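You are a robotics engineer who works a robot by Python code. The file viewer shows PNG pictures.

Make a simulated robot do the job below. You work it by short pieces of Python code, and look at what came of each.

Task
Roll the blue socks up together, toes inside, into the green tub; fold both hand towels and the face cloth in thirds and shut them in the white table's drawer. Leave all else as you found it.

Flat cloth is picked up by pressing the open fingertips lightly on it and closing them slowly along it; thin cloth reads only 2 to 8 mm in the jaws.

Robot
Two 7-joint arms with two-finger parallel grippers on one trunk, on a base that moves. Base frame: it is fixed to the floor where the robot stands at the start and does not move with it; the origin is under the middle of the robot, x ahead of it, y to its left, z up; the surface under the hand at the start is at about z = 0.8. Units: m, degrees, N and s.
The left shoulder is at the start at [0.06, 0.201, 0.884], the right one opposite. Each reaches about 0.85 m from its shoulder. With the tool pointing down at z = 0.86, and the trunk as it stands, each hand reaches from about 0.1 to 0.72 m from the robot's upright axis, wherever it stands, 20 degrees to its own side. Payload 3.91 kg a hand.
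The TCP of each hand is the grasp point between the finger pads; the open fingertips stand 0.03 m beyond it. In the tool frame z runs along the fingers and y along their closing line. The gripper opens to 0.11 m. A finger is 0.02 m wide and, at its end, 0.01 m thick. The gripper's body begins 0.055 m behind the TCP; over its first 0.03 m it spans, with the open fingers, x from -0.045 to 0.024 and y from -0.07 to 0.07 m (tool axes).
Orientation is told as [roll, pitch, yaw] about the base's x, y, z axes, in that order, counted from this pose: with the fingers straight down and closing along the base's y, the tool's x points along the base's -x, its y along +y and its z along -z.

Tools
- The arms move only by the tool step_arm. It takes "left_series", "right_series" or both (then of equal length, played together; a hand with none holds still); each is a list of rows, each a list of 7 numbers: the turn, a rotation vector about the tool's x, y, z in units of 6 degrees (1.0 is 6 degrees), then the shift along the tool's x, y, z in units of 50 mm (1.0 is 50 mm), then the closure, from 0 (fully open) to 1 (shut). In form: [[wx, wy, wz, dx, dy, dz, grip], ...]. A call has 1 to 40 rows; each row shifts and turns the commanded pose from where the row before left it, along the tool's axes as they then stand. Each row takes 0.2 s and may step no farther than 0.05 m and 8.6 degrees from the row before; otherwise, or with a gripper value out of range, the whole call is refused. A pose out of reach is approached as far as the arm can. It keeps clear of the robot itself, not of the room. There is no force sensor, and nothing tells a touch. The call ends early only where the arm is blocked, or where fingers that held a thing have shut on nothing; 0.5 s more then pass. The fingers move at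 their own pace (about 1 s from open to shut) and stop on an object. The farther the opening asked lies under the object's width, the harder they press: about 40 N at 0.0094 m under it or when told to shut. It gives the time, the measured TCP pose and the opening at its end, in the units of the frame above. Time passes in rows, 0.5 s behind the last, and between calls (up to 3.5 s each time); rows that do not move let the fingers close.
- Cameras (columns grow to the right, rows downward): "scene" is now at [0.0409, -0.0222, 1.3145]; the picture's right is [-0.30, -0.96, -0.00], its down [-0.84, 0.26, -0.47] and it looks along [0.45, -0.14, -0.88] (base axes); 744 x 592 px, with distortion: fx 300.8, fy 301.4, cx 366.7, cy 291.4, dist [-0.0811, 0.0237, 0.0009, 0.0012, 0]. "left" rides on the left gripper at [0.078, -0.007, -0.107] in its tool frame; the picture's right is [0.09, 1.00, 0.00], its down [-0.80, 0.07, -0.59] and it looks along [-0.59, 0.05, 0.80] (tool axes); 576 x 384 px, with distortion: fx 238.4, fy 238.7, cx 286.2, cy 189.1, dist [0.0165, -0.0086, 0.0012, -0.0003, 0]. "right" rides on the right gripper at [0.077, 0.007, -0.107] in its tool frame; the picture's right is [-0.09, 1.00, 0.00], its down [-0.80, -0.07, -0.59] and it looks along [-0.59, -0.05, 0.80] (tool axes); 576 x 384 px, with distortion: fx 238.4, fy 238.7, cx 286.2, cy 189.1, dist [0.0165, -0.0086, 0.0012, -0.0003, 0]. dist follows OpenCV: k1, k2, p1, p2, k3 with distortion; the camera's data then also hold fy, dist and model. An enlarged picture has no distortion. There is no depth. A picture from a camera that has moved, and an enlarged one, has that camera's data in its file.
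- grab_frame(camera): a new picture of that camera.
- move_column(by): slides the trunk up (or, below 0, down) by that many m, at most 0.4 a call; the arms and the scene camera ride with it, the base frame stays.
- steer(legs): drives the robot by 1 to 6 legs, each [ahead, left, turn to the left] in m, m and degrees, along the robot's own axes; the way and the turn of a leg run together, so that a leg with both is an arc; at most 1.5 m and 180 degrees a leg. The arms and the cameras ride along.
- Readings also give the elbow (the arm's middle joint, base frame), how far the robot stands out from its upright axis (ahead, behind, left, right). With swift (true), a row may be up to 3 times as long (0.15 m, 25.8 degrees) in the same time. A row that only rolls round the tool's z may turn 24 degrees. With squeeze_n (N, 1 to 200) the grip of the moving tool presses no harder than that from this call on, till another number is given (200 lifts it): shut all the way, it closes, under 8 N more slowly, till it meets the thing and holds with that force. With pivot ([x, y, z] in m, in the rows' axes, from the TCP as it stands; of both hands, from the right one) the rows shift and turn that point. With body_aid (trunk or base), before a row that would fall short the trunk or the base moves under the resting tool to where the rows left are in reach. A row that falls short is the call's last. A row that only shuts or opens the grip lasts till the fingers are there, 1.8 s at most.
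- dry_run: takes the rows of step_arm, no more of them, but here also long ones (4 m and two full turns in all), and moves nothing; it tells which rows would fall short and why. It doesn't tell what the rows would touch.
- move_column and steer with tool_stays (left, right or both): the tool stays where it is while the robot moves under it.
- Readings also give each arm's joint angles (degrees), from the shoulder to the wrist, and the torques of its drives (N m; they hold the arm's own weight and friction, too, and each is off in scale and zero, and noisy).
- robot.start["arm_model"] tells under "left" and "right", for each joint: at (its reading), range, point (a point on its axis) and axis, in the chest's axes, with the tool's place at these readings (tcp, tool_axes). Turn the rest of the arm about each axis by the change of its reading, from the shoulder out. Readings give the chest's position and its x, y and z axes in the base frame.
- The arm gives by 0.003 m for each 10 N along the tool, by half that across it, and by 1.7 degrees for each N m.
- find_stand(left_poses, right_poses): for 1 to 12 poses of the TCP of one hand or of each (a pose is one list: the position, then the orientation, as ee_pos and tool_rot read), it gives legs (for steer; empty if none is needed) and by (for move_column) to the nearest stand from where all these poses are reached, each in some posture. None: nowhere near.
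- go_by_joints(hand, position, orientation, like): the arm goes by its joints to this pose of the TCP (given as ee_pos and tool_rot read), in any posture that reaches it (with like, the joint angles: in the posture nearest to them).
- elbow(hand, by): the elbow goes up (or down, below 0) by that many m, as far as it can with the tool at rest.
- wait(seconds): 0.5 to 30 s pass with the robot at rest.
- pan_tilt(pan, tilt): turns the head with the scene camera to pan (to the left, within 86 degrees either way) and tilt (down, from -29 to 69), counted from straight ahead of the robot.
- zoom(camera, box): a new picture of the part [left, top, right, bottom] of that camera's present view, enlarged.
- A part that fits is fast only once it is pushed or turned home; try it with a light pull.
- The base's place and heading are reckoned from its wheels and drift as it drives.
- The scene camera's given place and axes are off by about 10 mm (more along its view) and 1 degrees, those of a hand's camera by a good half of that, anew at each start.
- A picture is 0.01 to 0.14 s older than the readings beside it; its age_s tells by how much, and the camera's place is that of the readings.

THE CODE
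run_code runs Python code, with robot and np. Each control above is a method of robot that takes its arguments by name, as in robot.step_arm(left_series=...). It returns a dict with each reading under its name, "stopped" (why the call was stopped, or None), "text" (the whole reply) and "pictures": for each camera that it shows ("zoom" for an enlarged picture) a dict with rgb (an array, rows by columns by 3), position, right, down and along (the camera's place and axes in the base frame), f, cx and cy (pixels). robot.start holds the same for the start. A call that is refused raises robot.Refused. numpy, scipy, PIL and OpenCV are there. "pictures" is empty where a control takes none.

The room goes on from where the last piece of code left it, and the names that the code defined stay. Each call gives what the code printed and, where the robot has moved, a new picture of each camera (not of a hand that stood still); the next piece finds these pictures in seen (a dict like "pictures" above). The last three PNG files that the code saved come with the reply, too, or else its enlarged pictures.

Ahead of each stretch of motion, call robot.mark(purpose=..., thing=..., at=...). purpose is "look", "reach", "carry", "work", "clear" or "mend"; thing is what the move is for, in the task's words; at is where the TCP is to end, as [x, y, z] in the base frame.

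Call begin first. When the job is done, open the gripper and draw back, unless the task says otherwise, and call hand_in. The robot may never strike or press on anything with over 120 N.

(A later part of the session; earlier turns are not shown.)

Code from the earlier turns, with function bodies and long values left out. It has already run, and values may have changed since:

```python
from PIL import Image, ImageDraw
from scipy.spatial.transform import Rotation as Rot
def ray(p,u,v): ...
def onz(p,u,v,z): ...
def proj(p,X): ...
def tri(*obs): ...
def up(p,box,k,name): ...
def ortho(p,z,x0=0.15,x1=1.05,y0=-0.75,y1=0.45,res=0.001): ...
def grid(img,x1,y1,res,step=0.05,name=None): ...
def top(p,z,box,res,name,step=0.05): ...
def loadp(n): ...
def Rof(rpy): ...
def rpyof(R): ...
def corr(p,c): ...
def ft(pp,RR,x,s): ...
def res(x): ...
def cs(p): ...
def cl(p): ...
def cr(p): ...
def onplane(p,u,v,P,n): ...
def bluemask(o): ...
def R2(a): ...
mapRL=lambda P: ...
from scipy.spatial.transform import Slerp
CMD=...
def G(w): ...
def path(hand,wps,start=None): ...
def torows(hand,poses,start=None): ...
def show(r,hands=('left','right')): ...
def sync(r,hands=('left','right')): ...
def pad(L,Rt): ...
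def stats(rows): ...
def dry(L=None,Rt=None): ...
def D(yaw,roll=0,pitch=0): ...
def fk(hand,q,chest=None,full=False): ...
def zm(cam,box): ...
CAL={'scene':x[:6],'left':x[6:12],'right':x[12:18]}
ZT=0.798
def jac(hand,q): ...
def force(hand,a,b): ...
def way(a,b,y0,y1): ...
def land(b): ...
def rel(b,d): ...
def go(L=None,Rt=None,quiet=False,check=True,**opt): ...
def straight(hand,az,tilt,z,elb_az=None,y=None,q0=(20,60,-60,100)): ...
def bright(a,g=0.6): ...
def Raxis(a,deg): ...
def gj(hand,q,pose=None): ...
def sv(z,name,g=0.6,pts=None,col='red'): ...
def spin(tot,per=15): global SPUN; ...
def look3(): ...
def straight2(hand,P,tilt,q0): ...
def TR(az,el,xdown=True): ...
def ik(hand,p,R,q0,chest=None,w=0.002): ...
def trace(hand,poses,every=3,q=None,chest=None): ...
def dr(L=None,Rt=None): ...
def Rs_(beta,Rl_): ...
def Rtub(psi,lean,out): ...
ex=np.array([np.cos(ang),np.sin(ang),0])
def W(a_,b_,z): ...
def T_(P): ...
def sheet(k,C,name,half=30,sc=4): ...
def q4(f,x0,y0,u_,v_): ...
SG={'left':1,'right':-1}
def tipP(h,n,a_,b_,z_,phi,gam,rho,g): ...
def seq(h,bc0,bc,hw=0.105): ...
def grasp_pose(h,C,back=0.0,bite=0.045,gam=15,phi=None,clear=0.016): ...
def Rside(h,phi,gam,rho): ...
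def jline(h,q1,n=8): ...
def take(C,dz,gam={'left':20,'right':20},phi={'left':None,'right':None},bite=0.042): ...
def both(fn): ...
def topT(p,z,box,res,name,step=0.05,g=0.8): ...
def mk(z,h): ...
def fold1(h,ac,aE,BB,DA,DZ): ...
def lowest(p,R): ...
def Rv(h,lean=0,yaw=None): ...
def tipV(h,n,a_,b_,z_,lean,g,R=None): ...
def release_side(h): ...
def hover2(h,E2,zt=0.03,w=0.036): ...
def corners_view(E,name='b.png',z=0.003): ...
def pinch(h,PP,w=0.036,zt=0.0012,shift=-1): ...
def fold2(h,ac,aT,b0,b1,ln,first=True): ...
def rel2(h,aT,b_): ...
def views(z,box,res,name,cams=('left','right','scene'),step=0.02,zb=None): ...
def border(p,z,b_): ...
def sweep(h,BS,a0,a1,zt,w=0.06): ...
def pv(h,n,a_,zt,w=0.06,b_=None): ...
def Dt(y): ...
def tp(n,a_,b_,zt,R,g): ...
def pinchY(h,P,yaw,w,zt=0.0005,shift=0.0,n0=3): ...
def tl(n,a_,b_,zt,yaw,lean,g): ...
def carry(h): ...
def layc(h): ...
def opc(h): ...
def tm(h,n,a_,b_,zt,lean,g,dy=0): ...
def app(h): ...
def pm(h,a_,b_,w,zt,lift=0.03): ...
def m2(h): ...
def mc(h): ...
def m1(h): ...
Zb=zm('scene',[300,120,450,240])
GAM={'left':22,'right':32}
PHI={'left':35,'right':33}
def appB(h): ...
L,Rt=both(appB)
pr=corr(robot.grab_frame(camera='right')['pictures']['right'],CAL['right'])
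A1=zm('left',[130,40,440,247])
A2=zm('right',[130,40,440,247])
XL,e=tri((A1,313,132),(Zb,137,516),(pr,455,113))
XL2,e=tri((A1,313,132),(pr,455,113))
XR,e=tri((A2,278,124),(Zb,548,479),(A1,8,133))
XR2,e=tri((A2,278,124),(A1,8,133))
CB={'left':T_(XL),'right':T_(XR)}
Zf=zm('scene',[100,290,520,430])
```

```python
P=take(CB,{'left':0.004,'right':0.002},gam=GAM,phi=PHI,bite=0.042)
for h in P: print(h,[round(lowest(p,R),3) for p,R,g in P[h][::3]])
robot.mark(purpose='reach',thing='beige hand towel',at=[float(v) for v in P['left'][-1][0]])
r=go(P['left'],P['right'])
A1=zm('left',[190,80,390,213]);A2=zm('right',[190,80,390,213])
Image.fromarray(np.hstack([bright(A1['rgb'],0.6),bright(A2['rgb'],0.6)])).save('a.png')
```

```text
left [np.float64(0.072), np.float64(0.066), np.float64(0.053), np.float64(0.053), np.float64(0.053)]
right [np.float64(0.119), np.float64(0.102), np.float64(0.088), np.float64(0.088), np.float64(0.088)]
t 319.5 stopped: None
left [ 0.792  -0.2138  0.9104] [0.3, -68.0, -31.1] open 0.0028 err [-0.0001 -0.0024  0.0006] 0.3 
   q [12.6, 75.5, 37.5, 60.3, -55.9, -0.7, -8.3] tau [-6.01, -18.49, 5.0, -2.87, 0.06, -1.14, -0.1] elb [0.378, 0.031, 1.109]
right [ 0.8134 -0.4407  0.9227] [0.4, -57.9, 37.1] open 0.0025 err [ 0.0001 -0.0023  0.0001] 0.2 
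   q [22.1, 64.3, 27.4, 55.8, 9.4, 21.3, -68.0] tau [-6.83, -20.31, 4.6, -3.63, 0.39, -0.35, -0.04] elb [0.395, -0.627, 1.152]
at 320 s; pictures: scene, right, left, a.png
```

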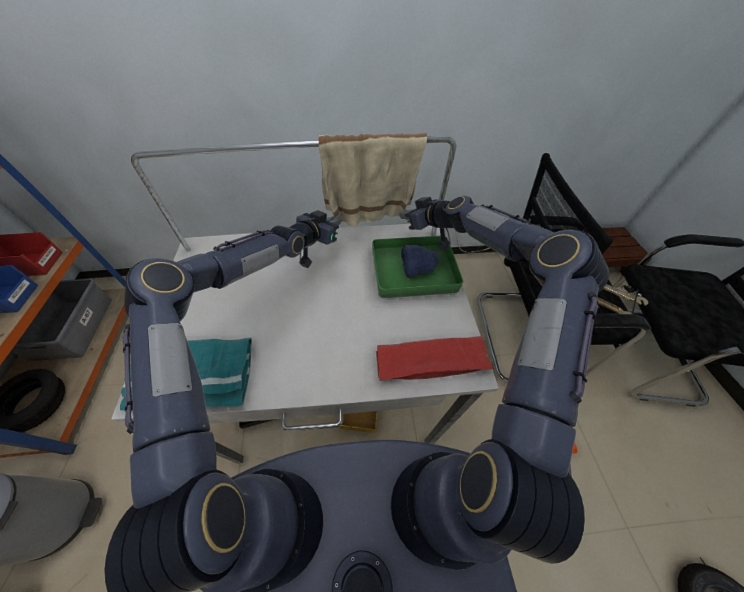

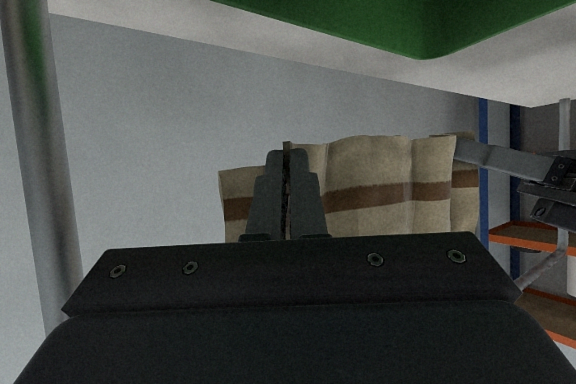

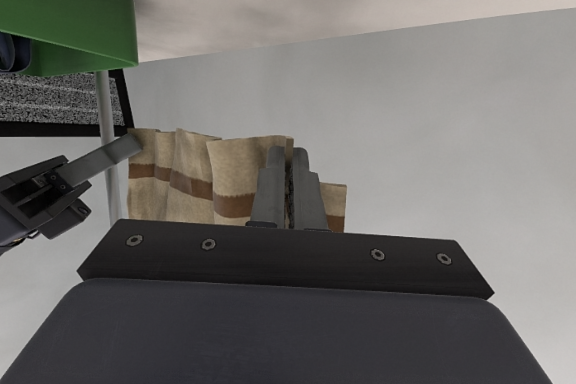

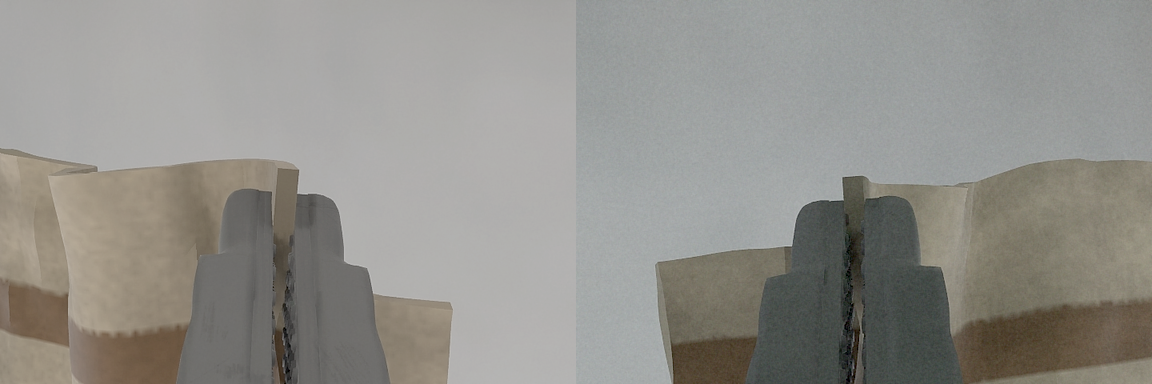

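```python
def tb(h,n,a_,bc,sp,z_,phi,gam,rho,g=1): return tipP(h,n,a_,bc+SG[h]*sp/2,z_,phi,gam,rho,g)
def p1(h): return [tb(h,8,0.40,-0.188,0.222,0.985,52,17,38),tb(h,9,0.295,-0.185,0.235,1.17,64,2,85)]
def p2(h,sp=0.24): return [tb(h,7,0.245,-0.18,sp,1.38,70,-5,118),tb(h,6,0.225,-0.16,sp,1.52,70,-12,130),tb(h,6,0.30,-0.07,sp,1.45,68,-8,130),tb(h,6,0.40,-0.014,sp,1.33,65,-2,130)]
def p3(h,sp=0.24): return [tb(h,4,0.385,-0.014,sp,1.255,66,3,130),tb(h,5,0.29,-0.014,sp,1.14,72,12,128),tb(h,6,0.165,-0.014,sp,0.99,82,28,120),tb(h,5,0.07,-0.014,sp,0.875,92,44,110),tb(h,4,0.035,-0.014,sp,ZT+0.022,96,52,100)]
for h in('left','right'):
    print(h);q=trace(h,path(h,p1(h)+p2(h)+p3(h)),every=5)
L,Rt=both(p1);dr(L,Rt)
```

```text
left
5 [ 0.721 -0.204  0.956] [ 28.  72.  56.  77. -50.   7.  -6.] 0.0 [0.34 0.11 1.1 ]
10 [ 0.657 -0.2    1.024] [ 39.  69.  70.  88. -38.  15.   3.] 0.0 [0.3  0.16 1.1 ]
15 [ 0.599 -0.197  1.125] [ 46.  64.  82.  96. -22.  20.  18.] 0.0 [0.26 0.18 1.12]
20 [ 0.557 -0.194  1.257] [48. 52. 92. 93. -5. 27. 40.] 0.0 [0.23 0.18 1.18]
25 [ 0.528 -0.189  1.405] [43. 39. 94. 78.  9. 37. 64.] 0.0 [0.21 0.15 1.25]
30 [ 0.511 -0.173  1.514] [35. 32. 91. 61. 13. 44. 80.] 0.0 [0.2  0.12 1.29]
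35 [ 0.564 -0.092  1.461] [38. 39. 88. 53. 10. 55. 75.] 0.0 [0.22 0.13 1.26]
40 [ 0.653 -0.025  1.37 ] [29. 51. 79. 33.  2. 69. 68.] 0.0 [0.28 0.12 1.21]
45 [ 0.663 -0.014  1.276] [37. 55. 78. 44.  1. 66. 62.] 0.0 [0.27 0.15 1.18]
50 [ 0.587 -0.02   1.169] [56. 54. 81. 71.  1. 62. 53.] 0.0 [0.2  0.2  1.16]
55 [ 0.486 -0.028  1.051] [71. 54. 81. 93. -7. 62. 41.] 0.0 [0.13 0.23 1.15]
60 [ 0.387 -0.04   0.935] [ 80.  54.  75. 111. -23.  58.  27.] 0.0 [0.09 0.23 1.15]
65 [ 0.329 -0.049  0.854] [ 80.  54.  66. 122. -42.  51.  19.] 0.0 [0.09 0.23 1.15]
right
5 [ 0.741 -0.459  0.96 ] [ 38.  59.  41.  70.  20.  30. -67.] 0.0 [ 0.35 -0.7   1.16]
10 [ 0.678 -0.472  1.023] [ 48.  52.  48.  79.  30.  41. -56.] 0.0 [ 0.3  -0.73  1.18]
15 [ 0.621 -0.481  1.124] [ 54.  40.  51.  84.  42.  54. -32.] 0.0 [ 0.25 -0.73  1.24]
20 [ 0.58  -0.485  1.257] [56. 27. 54. 81. 52. 67.  1.] 0.0 [ 0.21 -0.71  1.29]
25 [ 0.551 -0.485  1.405] [51. 20. 55. 65. 56. 74. 40.] 0.0 [ 0.19 -0.68  1.32]
30 [ 0.535 -0.467  1.514] [39. 19. 54. 50. 54. 71. 65.] 0.0 [ 0.2  -0.66  1.33]
35 [ 0.587 -0.386  1.461] [27. 25. 52. 56. 46. 58. 59.] 0.0 [ 0.24 -0.65  1.32]
40 [ 0.676 -0.318  1.37 ] [14. 40. 45. 50. 37. 51. 55.] 0.0 [ 0.32 -0.61  1.28]
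45 [ 0.686 -0.308  1.276] [18. 43. 45. 60. 36. 47. 47.] 0.0 [ 0.33 -0.63  1.26]
50 [ 0.61  -0.315  1.169] [31. 38. 49. 85. 38. 43. 33.] 0.0 [ 0.3  -0.67  1.27]
55 [ 0.509 -0.322  1.051] [ 39.  36.  49. 106.  32.  39.  18.] 0.0 [ 0.27 -0.69  1.27]
60 [ 0.41  -0.326  0.935] [ 37.  38.  41. 122.  19.  28.   7.] 0.0 [ 0.29 -0.69  1.26]
65 [ 0.351 -0.326  0.854] [ 25.  43.  28. 130.   4.  15.   1.] 0.0 [ 0.33 -0.65  1.25]
L (17, np.float64(0.0262), np.float64(5.41)) R (17, np.float64(0.0268), np.float64(5.41)) every row is in reach
at 321 s; pictures: scene
```

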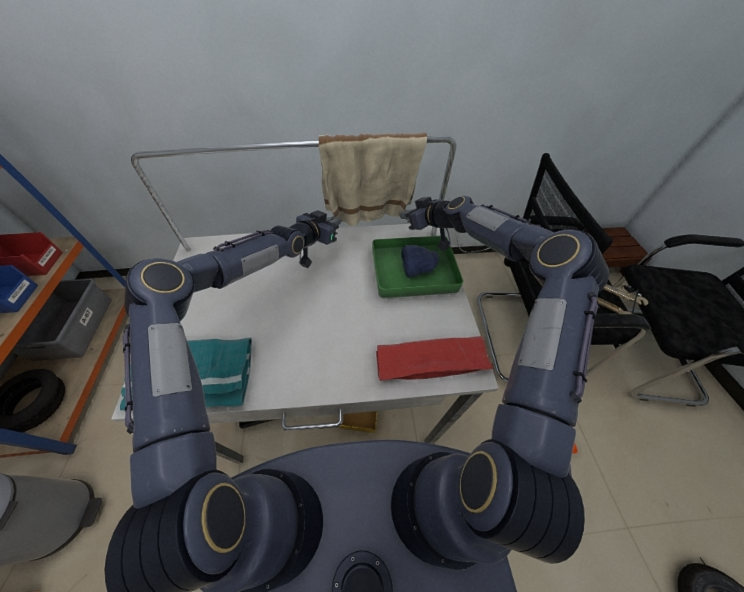

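```python
robot.mark(purpose='carry',thing='beige hand towel',at=[float(v) for v in L[-1][0]])
r=go(L,Rt)
Z1=zm('scene',[250,110,490,300]);sv(Z1,'a.png',0.7)
```

```text
t 324.8 stopped: None
left [ 0.5799 -0.1976  1.1721] [-87.8, -5.0, 30.1] open 0.0028 err [-0.0005 -0.0023  0.0011] 0.3 
   q [47.5, 61.9, 88.0, 96.8, -19.4, 21.2, 29.6] tau [-3.44, -13.35, 6.55, -2.04, 0.37, -0.85, -0.09] elb [0.246, 0.186, 1.128]
right [ 0.6029 -0.486   1.1718] [87.9, -4.8, -21.3] open 0.0025 err [-0.0001 -0.0027  0.0008] 0.2 
   q [56.1, 34.7, 53.1, 84.8, 47.4, 59.2, -20.7] tau [-4.06, -15.41, 4.99, -3.98, 1.03, 0.4, 0.07] elb [0.228, -0.728, 1.259]
at 325 s; pictures: scene, right, left, a.png
```

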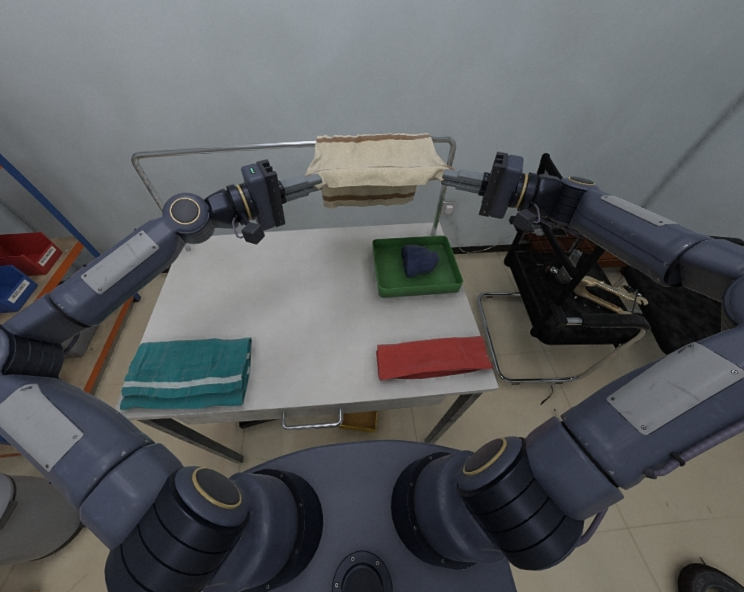

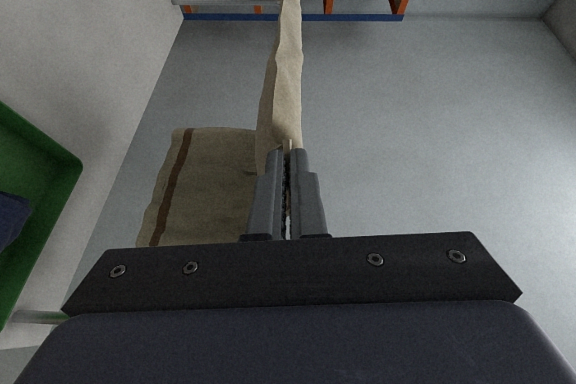

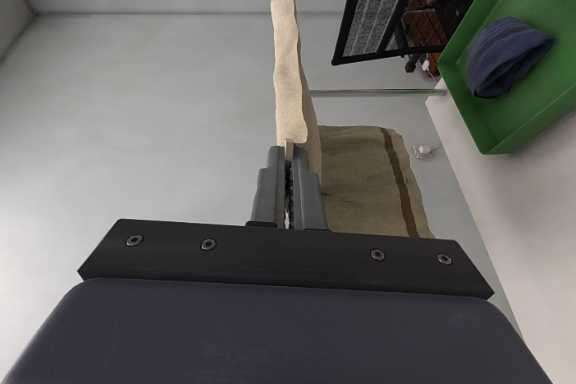

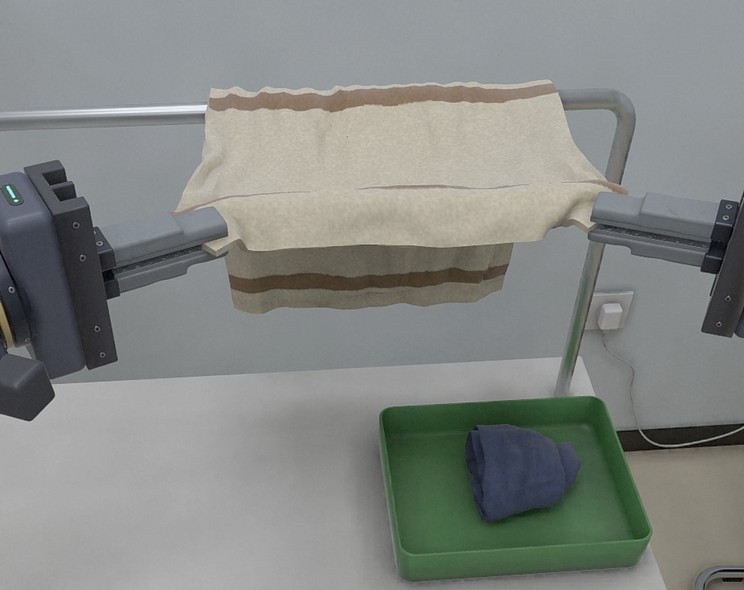

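```python
L,Rt=both(lambda h:p2(h,0.232))
robot.mark(purpose='carry',thing='beige hand towel',at=[float(v) for v in L[-1][0]])
r=go(L,Rt)
Z1=zm('scene',[180,40,460,330]);sv(Z1,'a.png',0.7)
```

```text
t 331.1 stopped: None
left [ 0.6723 -0.0192  1.3294] [-92.5, 40.3, 27.8] open 0.0028 err [ 0.0001 -0.0014  0.0004] 0.4 
   q [29.8, 53.4, 77.7, 33.9, 1.5, 68.8, 65.5] tau [-5.09, -17.23, 3.72, -1.26, 0.98, -0.54, -0.02] elb [0.286, 0.123, 1.196]
right [ 0.6951 -0.3048  1.3294] [92.7, 40.2, -18.7] open 0.0025 err [ 0.0004 -0.0015  0.0004] 0.2 
   q [13.7, 42.8, 43.8, 51.5, 36.2, 48.4, 52.1] tau [-5.72, -17.64, 4.68, -4.25, 1.0, -0.23, 0.01] elb [0.334, -0.61, 1.267]
at 331 s; pictures: scene, right, left, a.png
```

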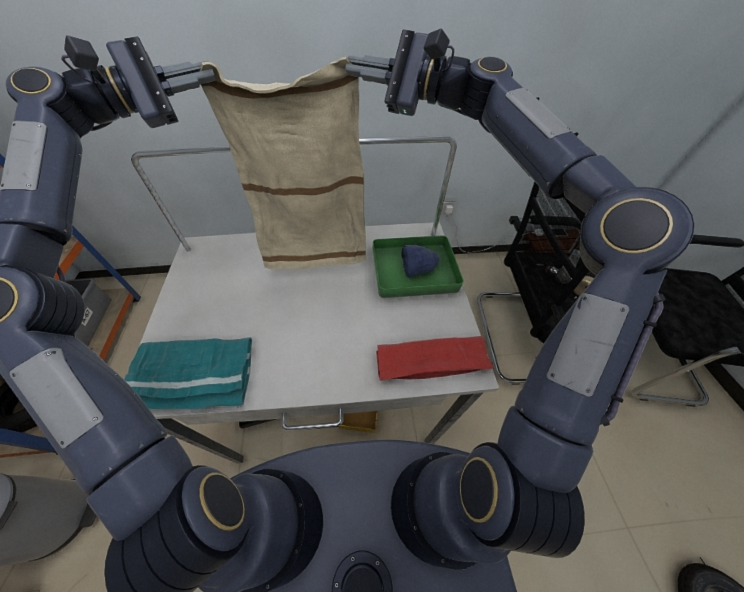

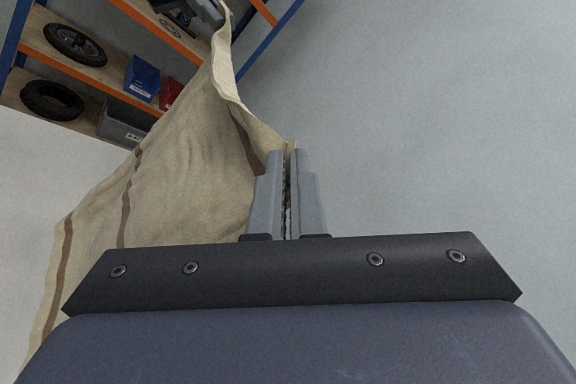

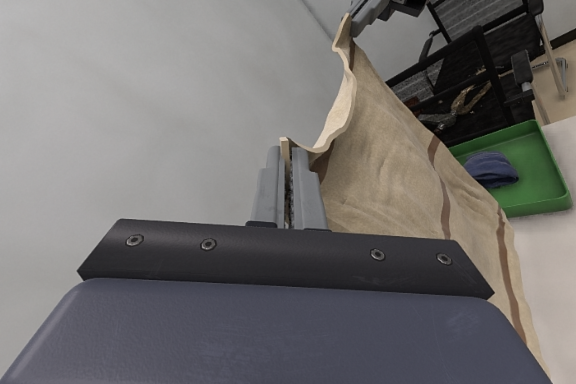

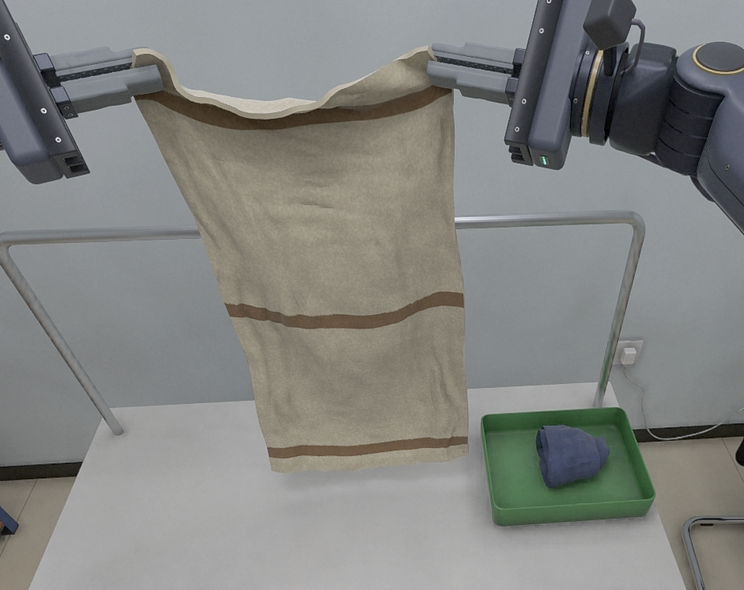

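```python
pl=corr(seen['left'],CAL['left']);pr=corr(seen['right'],CAL['right'])
for X,e in (tri((Z1,272,472),(pr,57,222)),tri((Z1,468,456),(pl,512,226))): print(T_(X).round(3),e)
for X,e in (tri((Z1,224,308),(pr,137,150)),tri((Z1,464,299),(pl,437,138))): print(T_(X).round(3),e)
def p3(h,sp=0.243,bc=-0.014): return [tb(h,4,0.385,bc,sp,1.265,66,3,130),tb(h,5,0.30,bc,sp,1.16,72,12,128),tb(h,6,0.17,bc,sp,1.0,82,28,120),tb(h,5,0.075,bc,sp,0.885,92,44,110),tb(h,3,0.04,bc,sp,ZT+0.04,96,50,102)]
L,Rt=both(p3);dr(L,Rt)
for h,P_ in(('left',L),('right',Rt)): print(h,[round(float(lowest(p,R)),3) for p,R,g in P_[-6:]])
```

```text
[0.368 0.123 0.855] [0.0009, 0.0009]
[ 0.381 -0.16   0.841] [0.0092, 0.0092]
[0.406 0.118 1.096] [0.0029, 0.0029]
[ 0.399 -0.16   1.103] [0.0002, 0.0002]
L (23, np.float64(0.0343), np.float64(4.79)) R (23, np.float64(0.0343), np.float64(4.79)) every row is in reach
left [0.123, 0.107, 0.094, 0.08, 0.068, 0.058]
right [0.123, 0.107, 0.094, 0.08, 0.068, 0.058]
at 335 s; pictures: scene
```

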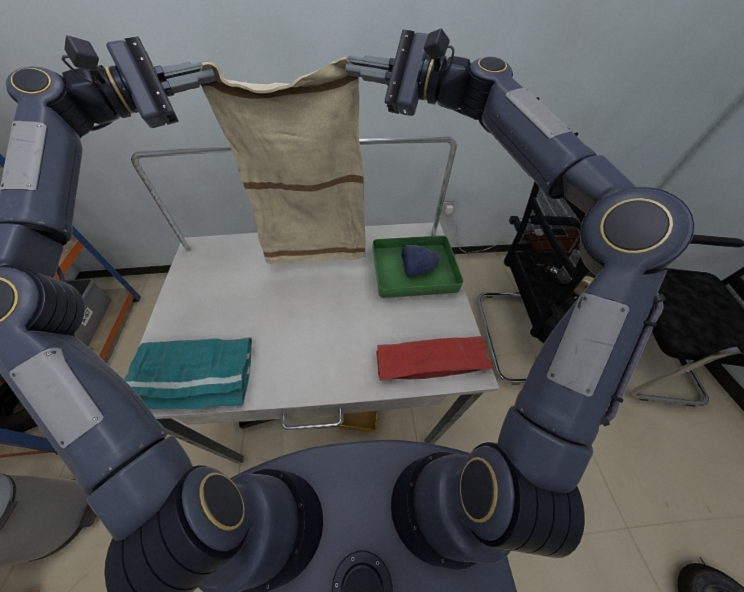

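```python
def p3(h,sp=0.243,bc=-0.010): return [tb(h,4,0.425,bc,sp,1.28,60,2,130),tb(h,3,0.415,bc,sp,1.22,62,6,130),tb(h,5,0.32,bc,sp,1.125,70,14,128),tb(h,6,0.18,bc,sp,0.995,82,28,120),tb(h,5,0.08,bc,sp,0.89,92,44,110),tb(h,3,0.04,bc,sp,ZT+0.04,96,50,102)]
L,Rt=both(p3)
robot.mark(purpose='carry',thing='beige hand towel',at=[float(v) for v in L[-1][0]])
r=go(L,Rt)
Z1=zm('scene',[190,210,470,430]);topT(Z1,ZT+0.004,(-0.03,0.58,-0.25,0.25),0.0007,'a.png')
```

```text
t 340.5 stopped: None
left [ 0.3276 -0.0453  0.8613] [-39.1, 7.8, 7.7] open 0.0028 err [-0.0002 -0.0019  0.0003] 0.3 
   q [80.6, 54.7, 68.3, 121.5, -41.8, 53.4, 18.8] tau [-1.67, -11.65, 4.71, -0.18, 0.54, -0.04, -0.15] elb [0.086, 0.234, 1.144]
right [ 0.3492 -0.3249  0.8618] [39.5, 8.1, 1.0] open 0.0025 err [-0.0007 -0.001   0.0008] 0.5 
   q [25.0, 42.1, 29.3, 129.9, 2.5, 16.5, 3.3] tau [-4.18, -11.93, 3.27, -0.38, 0.28, 0.31, -0.08] elb [0.32, -0.651, 1.257]
at 341 s; pictures: scene, right, left, a.png
```

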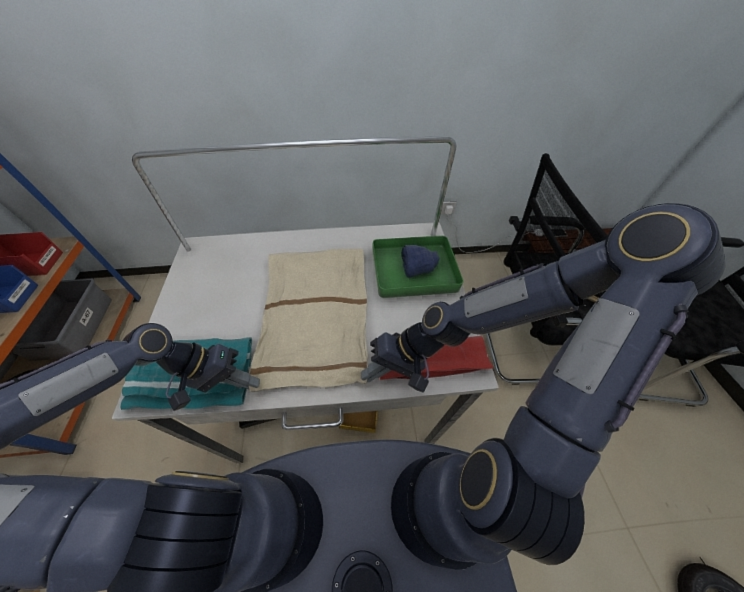

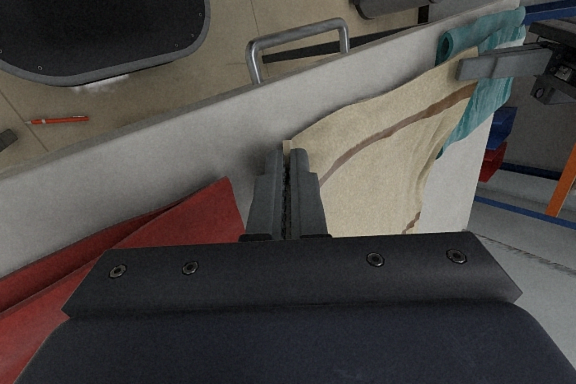

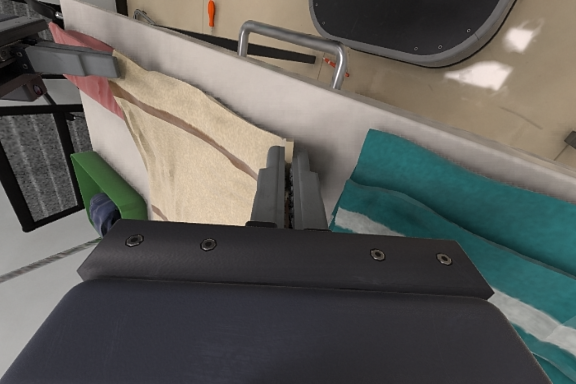

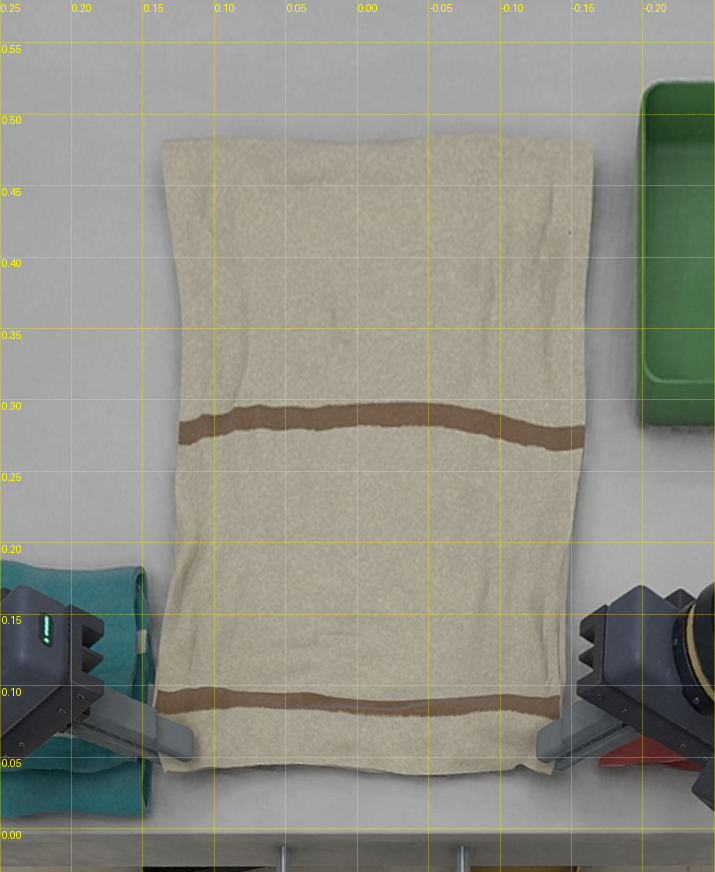

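```python
BM={'left':0.111,'right':-0.131}
def relB(h):
    s=SG[h];bc=-0.010
    return [tb(h,3,0.034,bc,0.245,ZT+0.02,96,52,98,1),tb(h,2,0.034,bc,0.245,ZT+0.023,96,52,98,G(0.018)),tb(h,4,0.032,bc,0.30,ZT+0.058,96,56,98,G(0.026))]
def toM(h):
    p0,R0,_=path(h,relB(h))[-1];n,p1_,R1,g=tm(h,0,0.19,BM[h],0.04,0,G(0.055));sl=Slerp([0,1],Rot.from_matrix([R0,R1]))
    Rm=sl(0.5).as_matrix()
    return [(7,W(0.10,BM[h]+SG[h]*0.025,ZT+0.085)-0.03*Rm[:,2],Rm,G(0.045)),(7,p1_,R1,g)]
L,Rt=both(lambda h:relB(h)+toM(h));dr(L,Rt);trace('left',L,every=4);trace('right',Rt,every=4)
for h,P_ in(('left',L),('right',Rt)): print(h,[round(float(lowest(p,R)),3) for p,R,g in P_[::2]])
```

```text
L (23, np.float64(0.0181), np.float64(6.91)) R (23, np.float64(0.0181), np.float64(6.91)) every row is in reach
4 [ 0.322 -0.044  0.843] [ 80.  56.  66. 122. -46.  51.  16.] 0.0 [0.09 0.24 1.14]
8 [ 0.318 -0.022  0.872] [ 84.  51.  71. 122. -43.  56.  15.] 0.0 [0.07 0.23 1.17]
12 [ 0.337 -0.02   0.899] [ 77.  49.  75. 118. -46.  65.   5.] 0.0 [0.1  0.22 1.18]
16 [ 0.389 -0.025  0.911] [ 62.  51.  74. 110. -53.  75. -10.] 0.0 [0.17 0.21 1.17]
20 [ 0.437 -0.037  0.896] [ 50.  56.  70. 105. -66.  79. -26.] 0.0 [0.23 0.19 1.16]
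4 [ 0.344 -0.325  0.843] [ 22.  45.  26. 130.  -1.  13.   1.] 0.0 [ 0.33 -0.64  1.25]
8 [ 0.344 -0.346  0.872] [ 22.  36.  26. 132.  -0.  19.   3.] 0.0 [ 0.3  -0.64  1.29]
12 [ 0.363 -0.346  0.899] [ 14.  32.  25. 125.  -9.  33.  -0.] 0.0 [ 0.28 -0.62  1.31]
16 [ 0.413 -0.333  0.911] [  6.  37.  25. 111. -22.  47. -10.] 0.0 [ 0.31 -0.59  1.3 ]
20 [ 0.459 -0.313  0.896] [ -1.  45.  24. 101. -36.  53. -23.] 0.0 [ 0.34 -0.55  1.28]
left [0.05, 0.043, 0.046, 0.065, 0.088, 0.108, 0.124, 0.138, 0.145, 0.145, 0.138, 0.125]
right [0.05, 0.043, 0.046, 0.065, 0.088, 0.108, 0.124, 0.138, 0.145, 0.145, 0.138, 0.125]
at 341 s; pictures: scene
```

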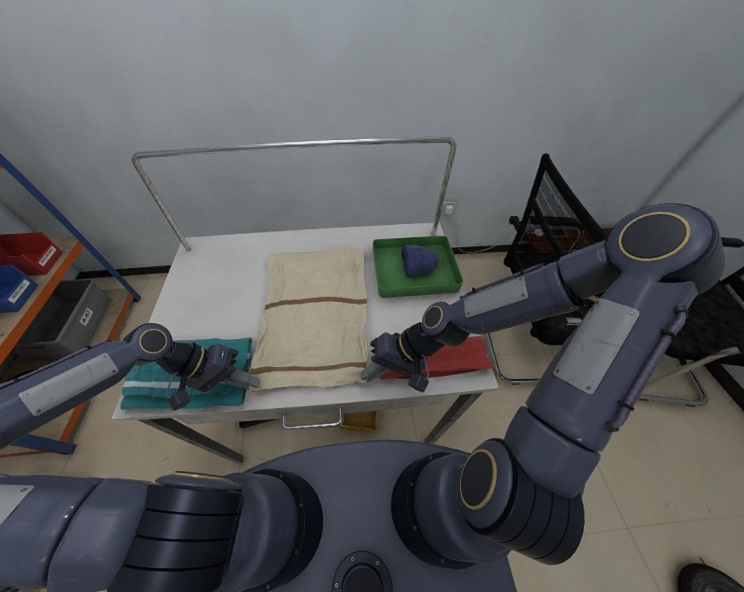

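```python
robot.mark(purpose='clear',thing='beige hand towel',at=[float(v) for v in L[8][0]])
L2,R2=L[9:],Rt[9:]
r=go(L[:9],Rt[:9])
Z1=zm('scene',[190,210,470,430]);topT(Z1,ZT+0.004,(-0.03,0.58,-0.25,0.25),0.0007,'a.png')
```

```text
t 348.3 stopped: None
left [ 0.3166 -0.0193  0.8809] [-33.9, 4.3, 5.2] open 0.0263 err [-0.001  -0.0011  0.    ] 0.2 
   q [85.3, 48.9, 73.4, 122.8, -41.9, 56.5, 15.0] tau [-0.97, -10.67, 4.45, -0.84, 0.54, -0.17, -0.14] elb [0.062, 0.224, 1.175]
right [ 0.3437 -0.3517  0.8816] [33.9, 4.4, 3.7] open 0.026 err [-0.     -0.0012  0.0007] 0.2 
   q [22.1, 32.6, 26.5, 132.3, 0.4, 20.7, 3.6] tau [-3.28, -10.1, 2.89, -1.02, 0.28, 0.1, -0.06] elb [0.282, -0.64, 1.298]
at 348 s; pictures: scene, right, left, a.png
```

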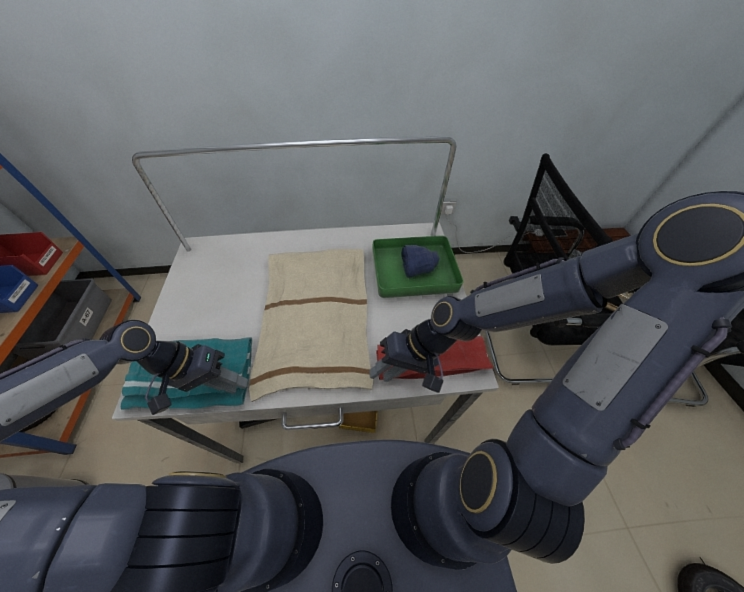

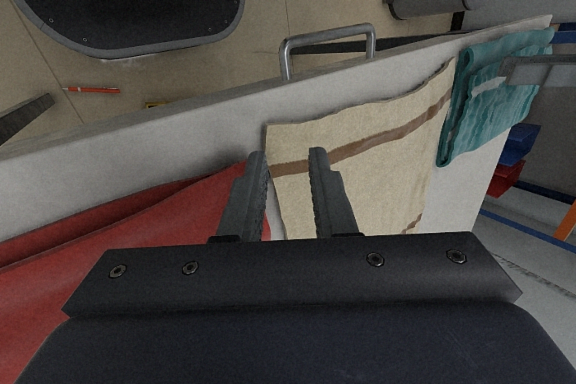

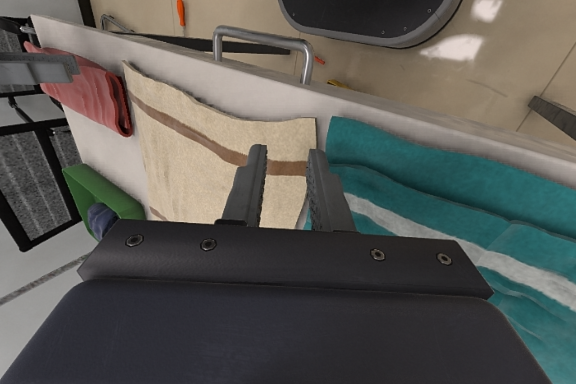

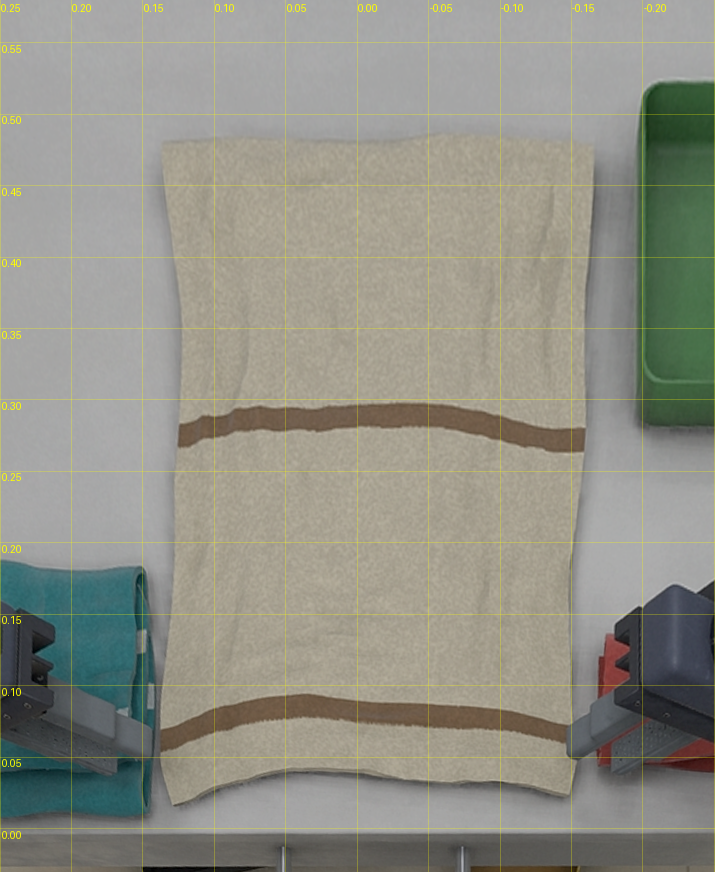

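```python
BM={'left':0.112,'right':-0.131};AP={'left':0.182,'right':0.185}
def toM(h):
    p0,R0,_=CMD[h];n,p1_,R1,g=tm(h,0,AP[h],BM[h],0.032,0,G(0.056));sl=Slerp([0,1],Rot.from_matrix([R0,R1]))
    Rm=sl(0.5).as_matrix()
    return [(7,W(0.11,BM[h]+SG[h]*0.02,ZT+0.07)-0.03*Rm[:,2],Rm,G(0.045)),(7,p1_,R1,g)]
L,Rt=both(lambda h:toM(h)+pm(h,AP[h],BM[h],0.056,0.0003,lift=0.035))
robot.mark(purpose='reach',thing='beige hand towel',at=[float(v) for v in W(0.182,0.112,ZT+0.03)])
r=go(L,Rt)
A1=zm('left',[170,70,410,230]);A2=zm('right',[170,70,410,230])
Image.fromarray(np.hstack([bright(A1['rgb'],0.8),bright(A2['rgb'],0.7)])).save('a.png')
```

```text
t 358.3 stopped: None
left [ 0.4683 -0.0524  0.8642] [-0.1, 0.1, -85.6] open 0.0042 err [-0.0006 -0.0013  0.0012] 0.2 
   q [43.0, 60.4, 64.8, 103.9, -77.5, 76.9, -38.0] tau [-3.64, -12.92, 5.47, -1.34, -0.02, -0.02, -0.18] elb [0.261, 0.171, 1.141]
right [ 0.4912 -0.2946  0.8638] [0.3, 0.1, 94.6] open 0.0045 err [ 0.0003 -0.0015  0.0008] 0.3 
   q [-6.4, 52.3, 21.6, 95.7, -46.7, 53.2, -33.6] tau [-4.86, -14.92, 3.76, -3.13, 0.14, 0.17, -0.08] elb [0.369, -0.513, 1.258]
at 358 s; pictures: scene, right, left, a.png
```

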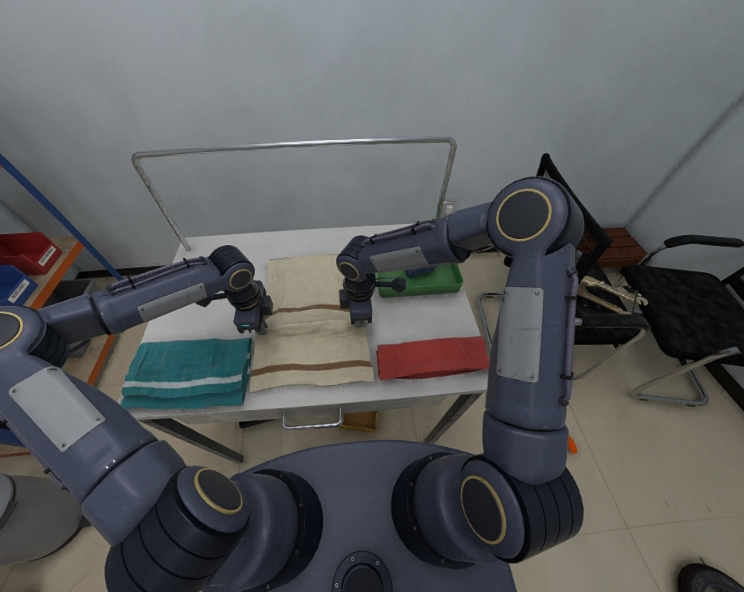

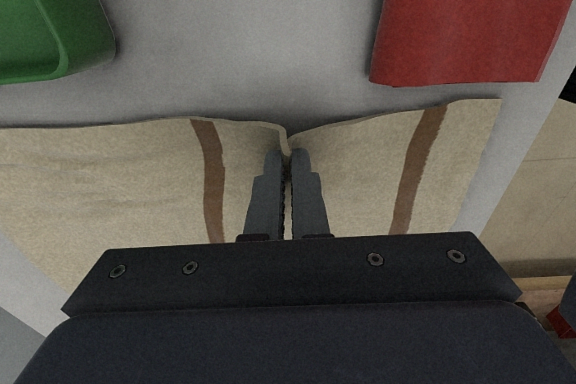

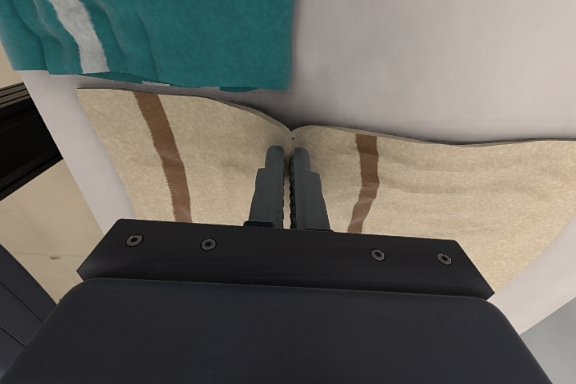

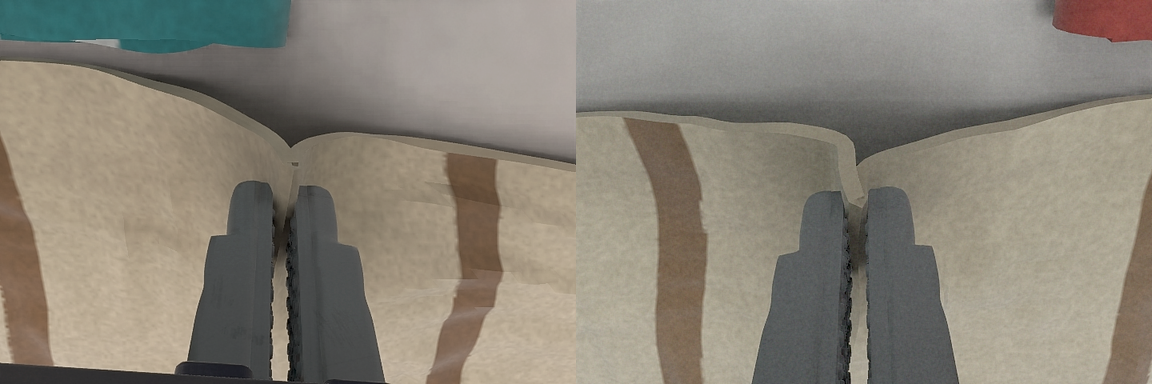

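```python
pl=corr(seen['left'],CAL['left']);pr=corr(seen['right'],CAL['right'])
for p,us in((pl,[(77,88),(368,135)]),(pr,[(500,99),(200,119)])): print([T_(onz(p,*u,ZT+0.005)).round(3) for u in us])
BC=-0.012
def ml(h,sp=0.256):
    s=SG[h]
    return [tm(h,6,0.19,BC+s*0.125,0.19,3,1),tm(h,6,0.13,BC+s*sp/2,0.345,10,1),tm(h,7,0.005,BC+s*sp/2,0.355,16,1)]
L,Rt=both(ml);dr(L,Rt);trace('left',L,every=6);trace('right',Rt,every=6)
robot.mark(purpose='work',thing='beige hand towel',at=[float(v) for v in L[-1][0]])
r=go(L,Rt)
Z1=zm('scene',[150,260,450,490]);sv(Z1,'a.png',0.7)
```

```text
[array([0.034, 0.138, 0.803]), array([0.241, 0.121, 0.803])]
[array([ 0.043, -0.154,  0.803]), array([ 0.245, -0.157,  0.803])]
L (19, np.float64(0.0347), np.float64(1.17)) R (19, np.float64(0.0347), np.float64(1.17)) every row is in reach
6 [ 0.475 -0.05   1.018] [ 42.  47.  78.  97. -63.  89. -44.] 0.0 [0.23 0.16 1.21]
12 [ 0.412 -0.052  1.173] [ 52.  30. 100.  93. -50. 100. -46.] 0.0 [0.15 0.14 1.28]
18 [ 0.306 -0.06   1.182] [ 73.  34. 135. 109. -46. 106. -32.] 0.0 [0.1  0.18 1.25]
6 [ 0.495 -0.299  1.018] [ -8.  37.  29.  90. -38.  71. -40.] 0.0 [ 0.31 -0.54  1.32]
12 [ 0.432 -0.307  1.173] [-14.  20.  35.  87. -32.  86. -39.] 0.0 [ 0.22 -0.57  1.36]
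18 [ 0.326 -0.315  1.182] [-17.   4.  39. 103. -26.  83. -31.] 0.0 [ 0.13 -0.6   1.37]
t 362.6 stopped: None
left [ 0.2823 -0.0631  1.1823] [16.0, 0.0, -85.7] open 0.0042 err [-0.0015 -0.0015  0.0005] 0.2 
   q [76.9, 34.3, 141.9, 112.1, -43.7, 106.8, -29.9] tau [-0.52, -7.92, 2.07, -5.5, -0.69, 0.4, -0.2] elb [0.088, 0.181, 1.252]
right [ 0.3024 -0.3183  1.1823] [-16.0, -0.4, 94.4] open 0.0042 err [-0.0015 -0.0015  0.0005] 0.4 
   q [-19.6, 0.5, 39.1, 105.4, -24.4, 83.4, -28.9] tau [-0.56, -3.69, 0.34, -5.71, -0.64, 0.59, -0.12] elb [0.113, -0.607, 1.371]
at 363 s; pictures: scene, right, left, a.png
```

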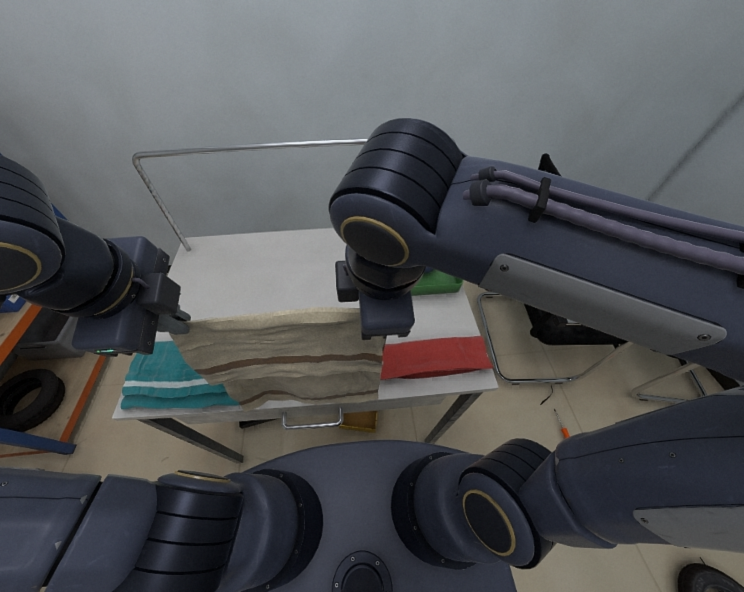

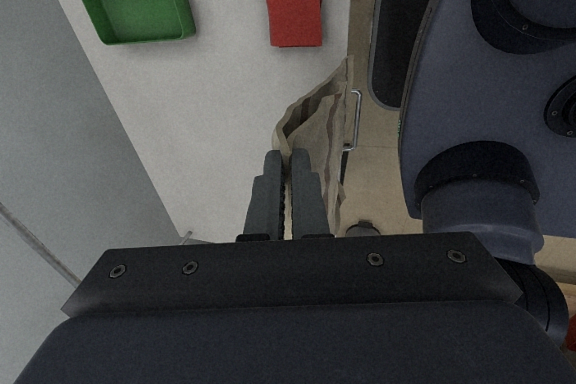

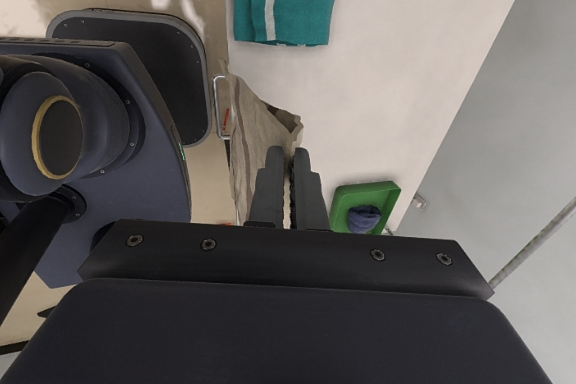

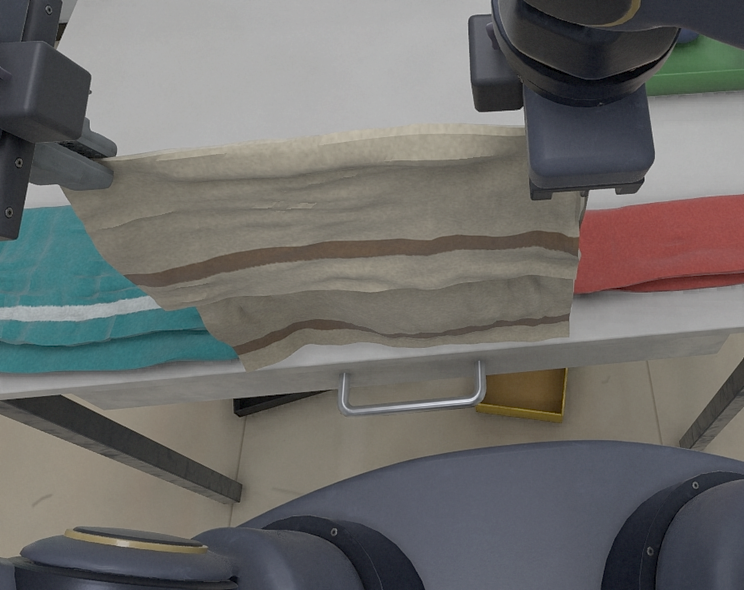

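```python
def m1(h,sp=0.258):
    b=BC+SG[h]*sp/2
    return [tm(h,3,0.02,b,0.325,15,1),tm(h,4,0.08,b,0.285,13,1),tm(h,4,0.145,b,0.235,10,1),tm(h,4,0.19,b,0.192,7,1),tm(h,3,0.198,b,0.174,6,1)]
L,Rt=both(m1)
robot.mark(purpose='work',thing='beige hand towel',at=[float(v) for v in L[-1][0]])
r=go(L,Rt)
Z1=zm('scene',[210,270,420,430]);topT(Z1,ZT+0.003,(-0.03,0.25,-0.22,0.22),0.0005,'a.png',step=0.02);sv(Z1,'b.png',0.8)
```

```text
t 366.6 stopped: None
left [ 0.4814 -0.047   1.0031] [6.4, -0.1, -85.6] open 0.0042 err [ 0.0001 -0.0019  0.0013] 0.4 
   q [43.6, 47.3, 78.4, 99.5, -66.9, 85.2, -42.6] tau [-2.03, -13.11, 4.45, -3.09, -0.71, 0.39, -0.08] elb [0.227, 0.162, 1.21]
right [ 0.5009 -0.3028  1.0034] [-6.5, -0.4, 94.2] open 0.0042 err [-0.0006 -0.0005  0.0016] 0.7 
   q [-7.9, 36.4, 27.3, 93.4, -40.5, 64.8, -38.0] tau [-3.2, -13.67, 2.02, -3.81, -0.49, 0.58, -0.03] elb [0.304, -0.543, 1.318]
at 367 s; pictures: scene, right, left, a.png, b.png
```

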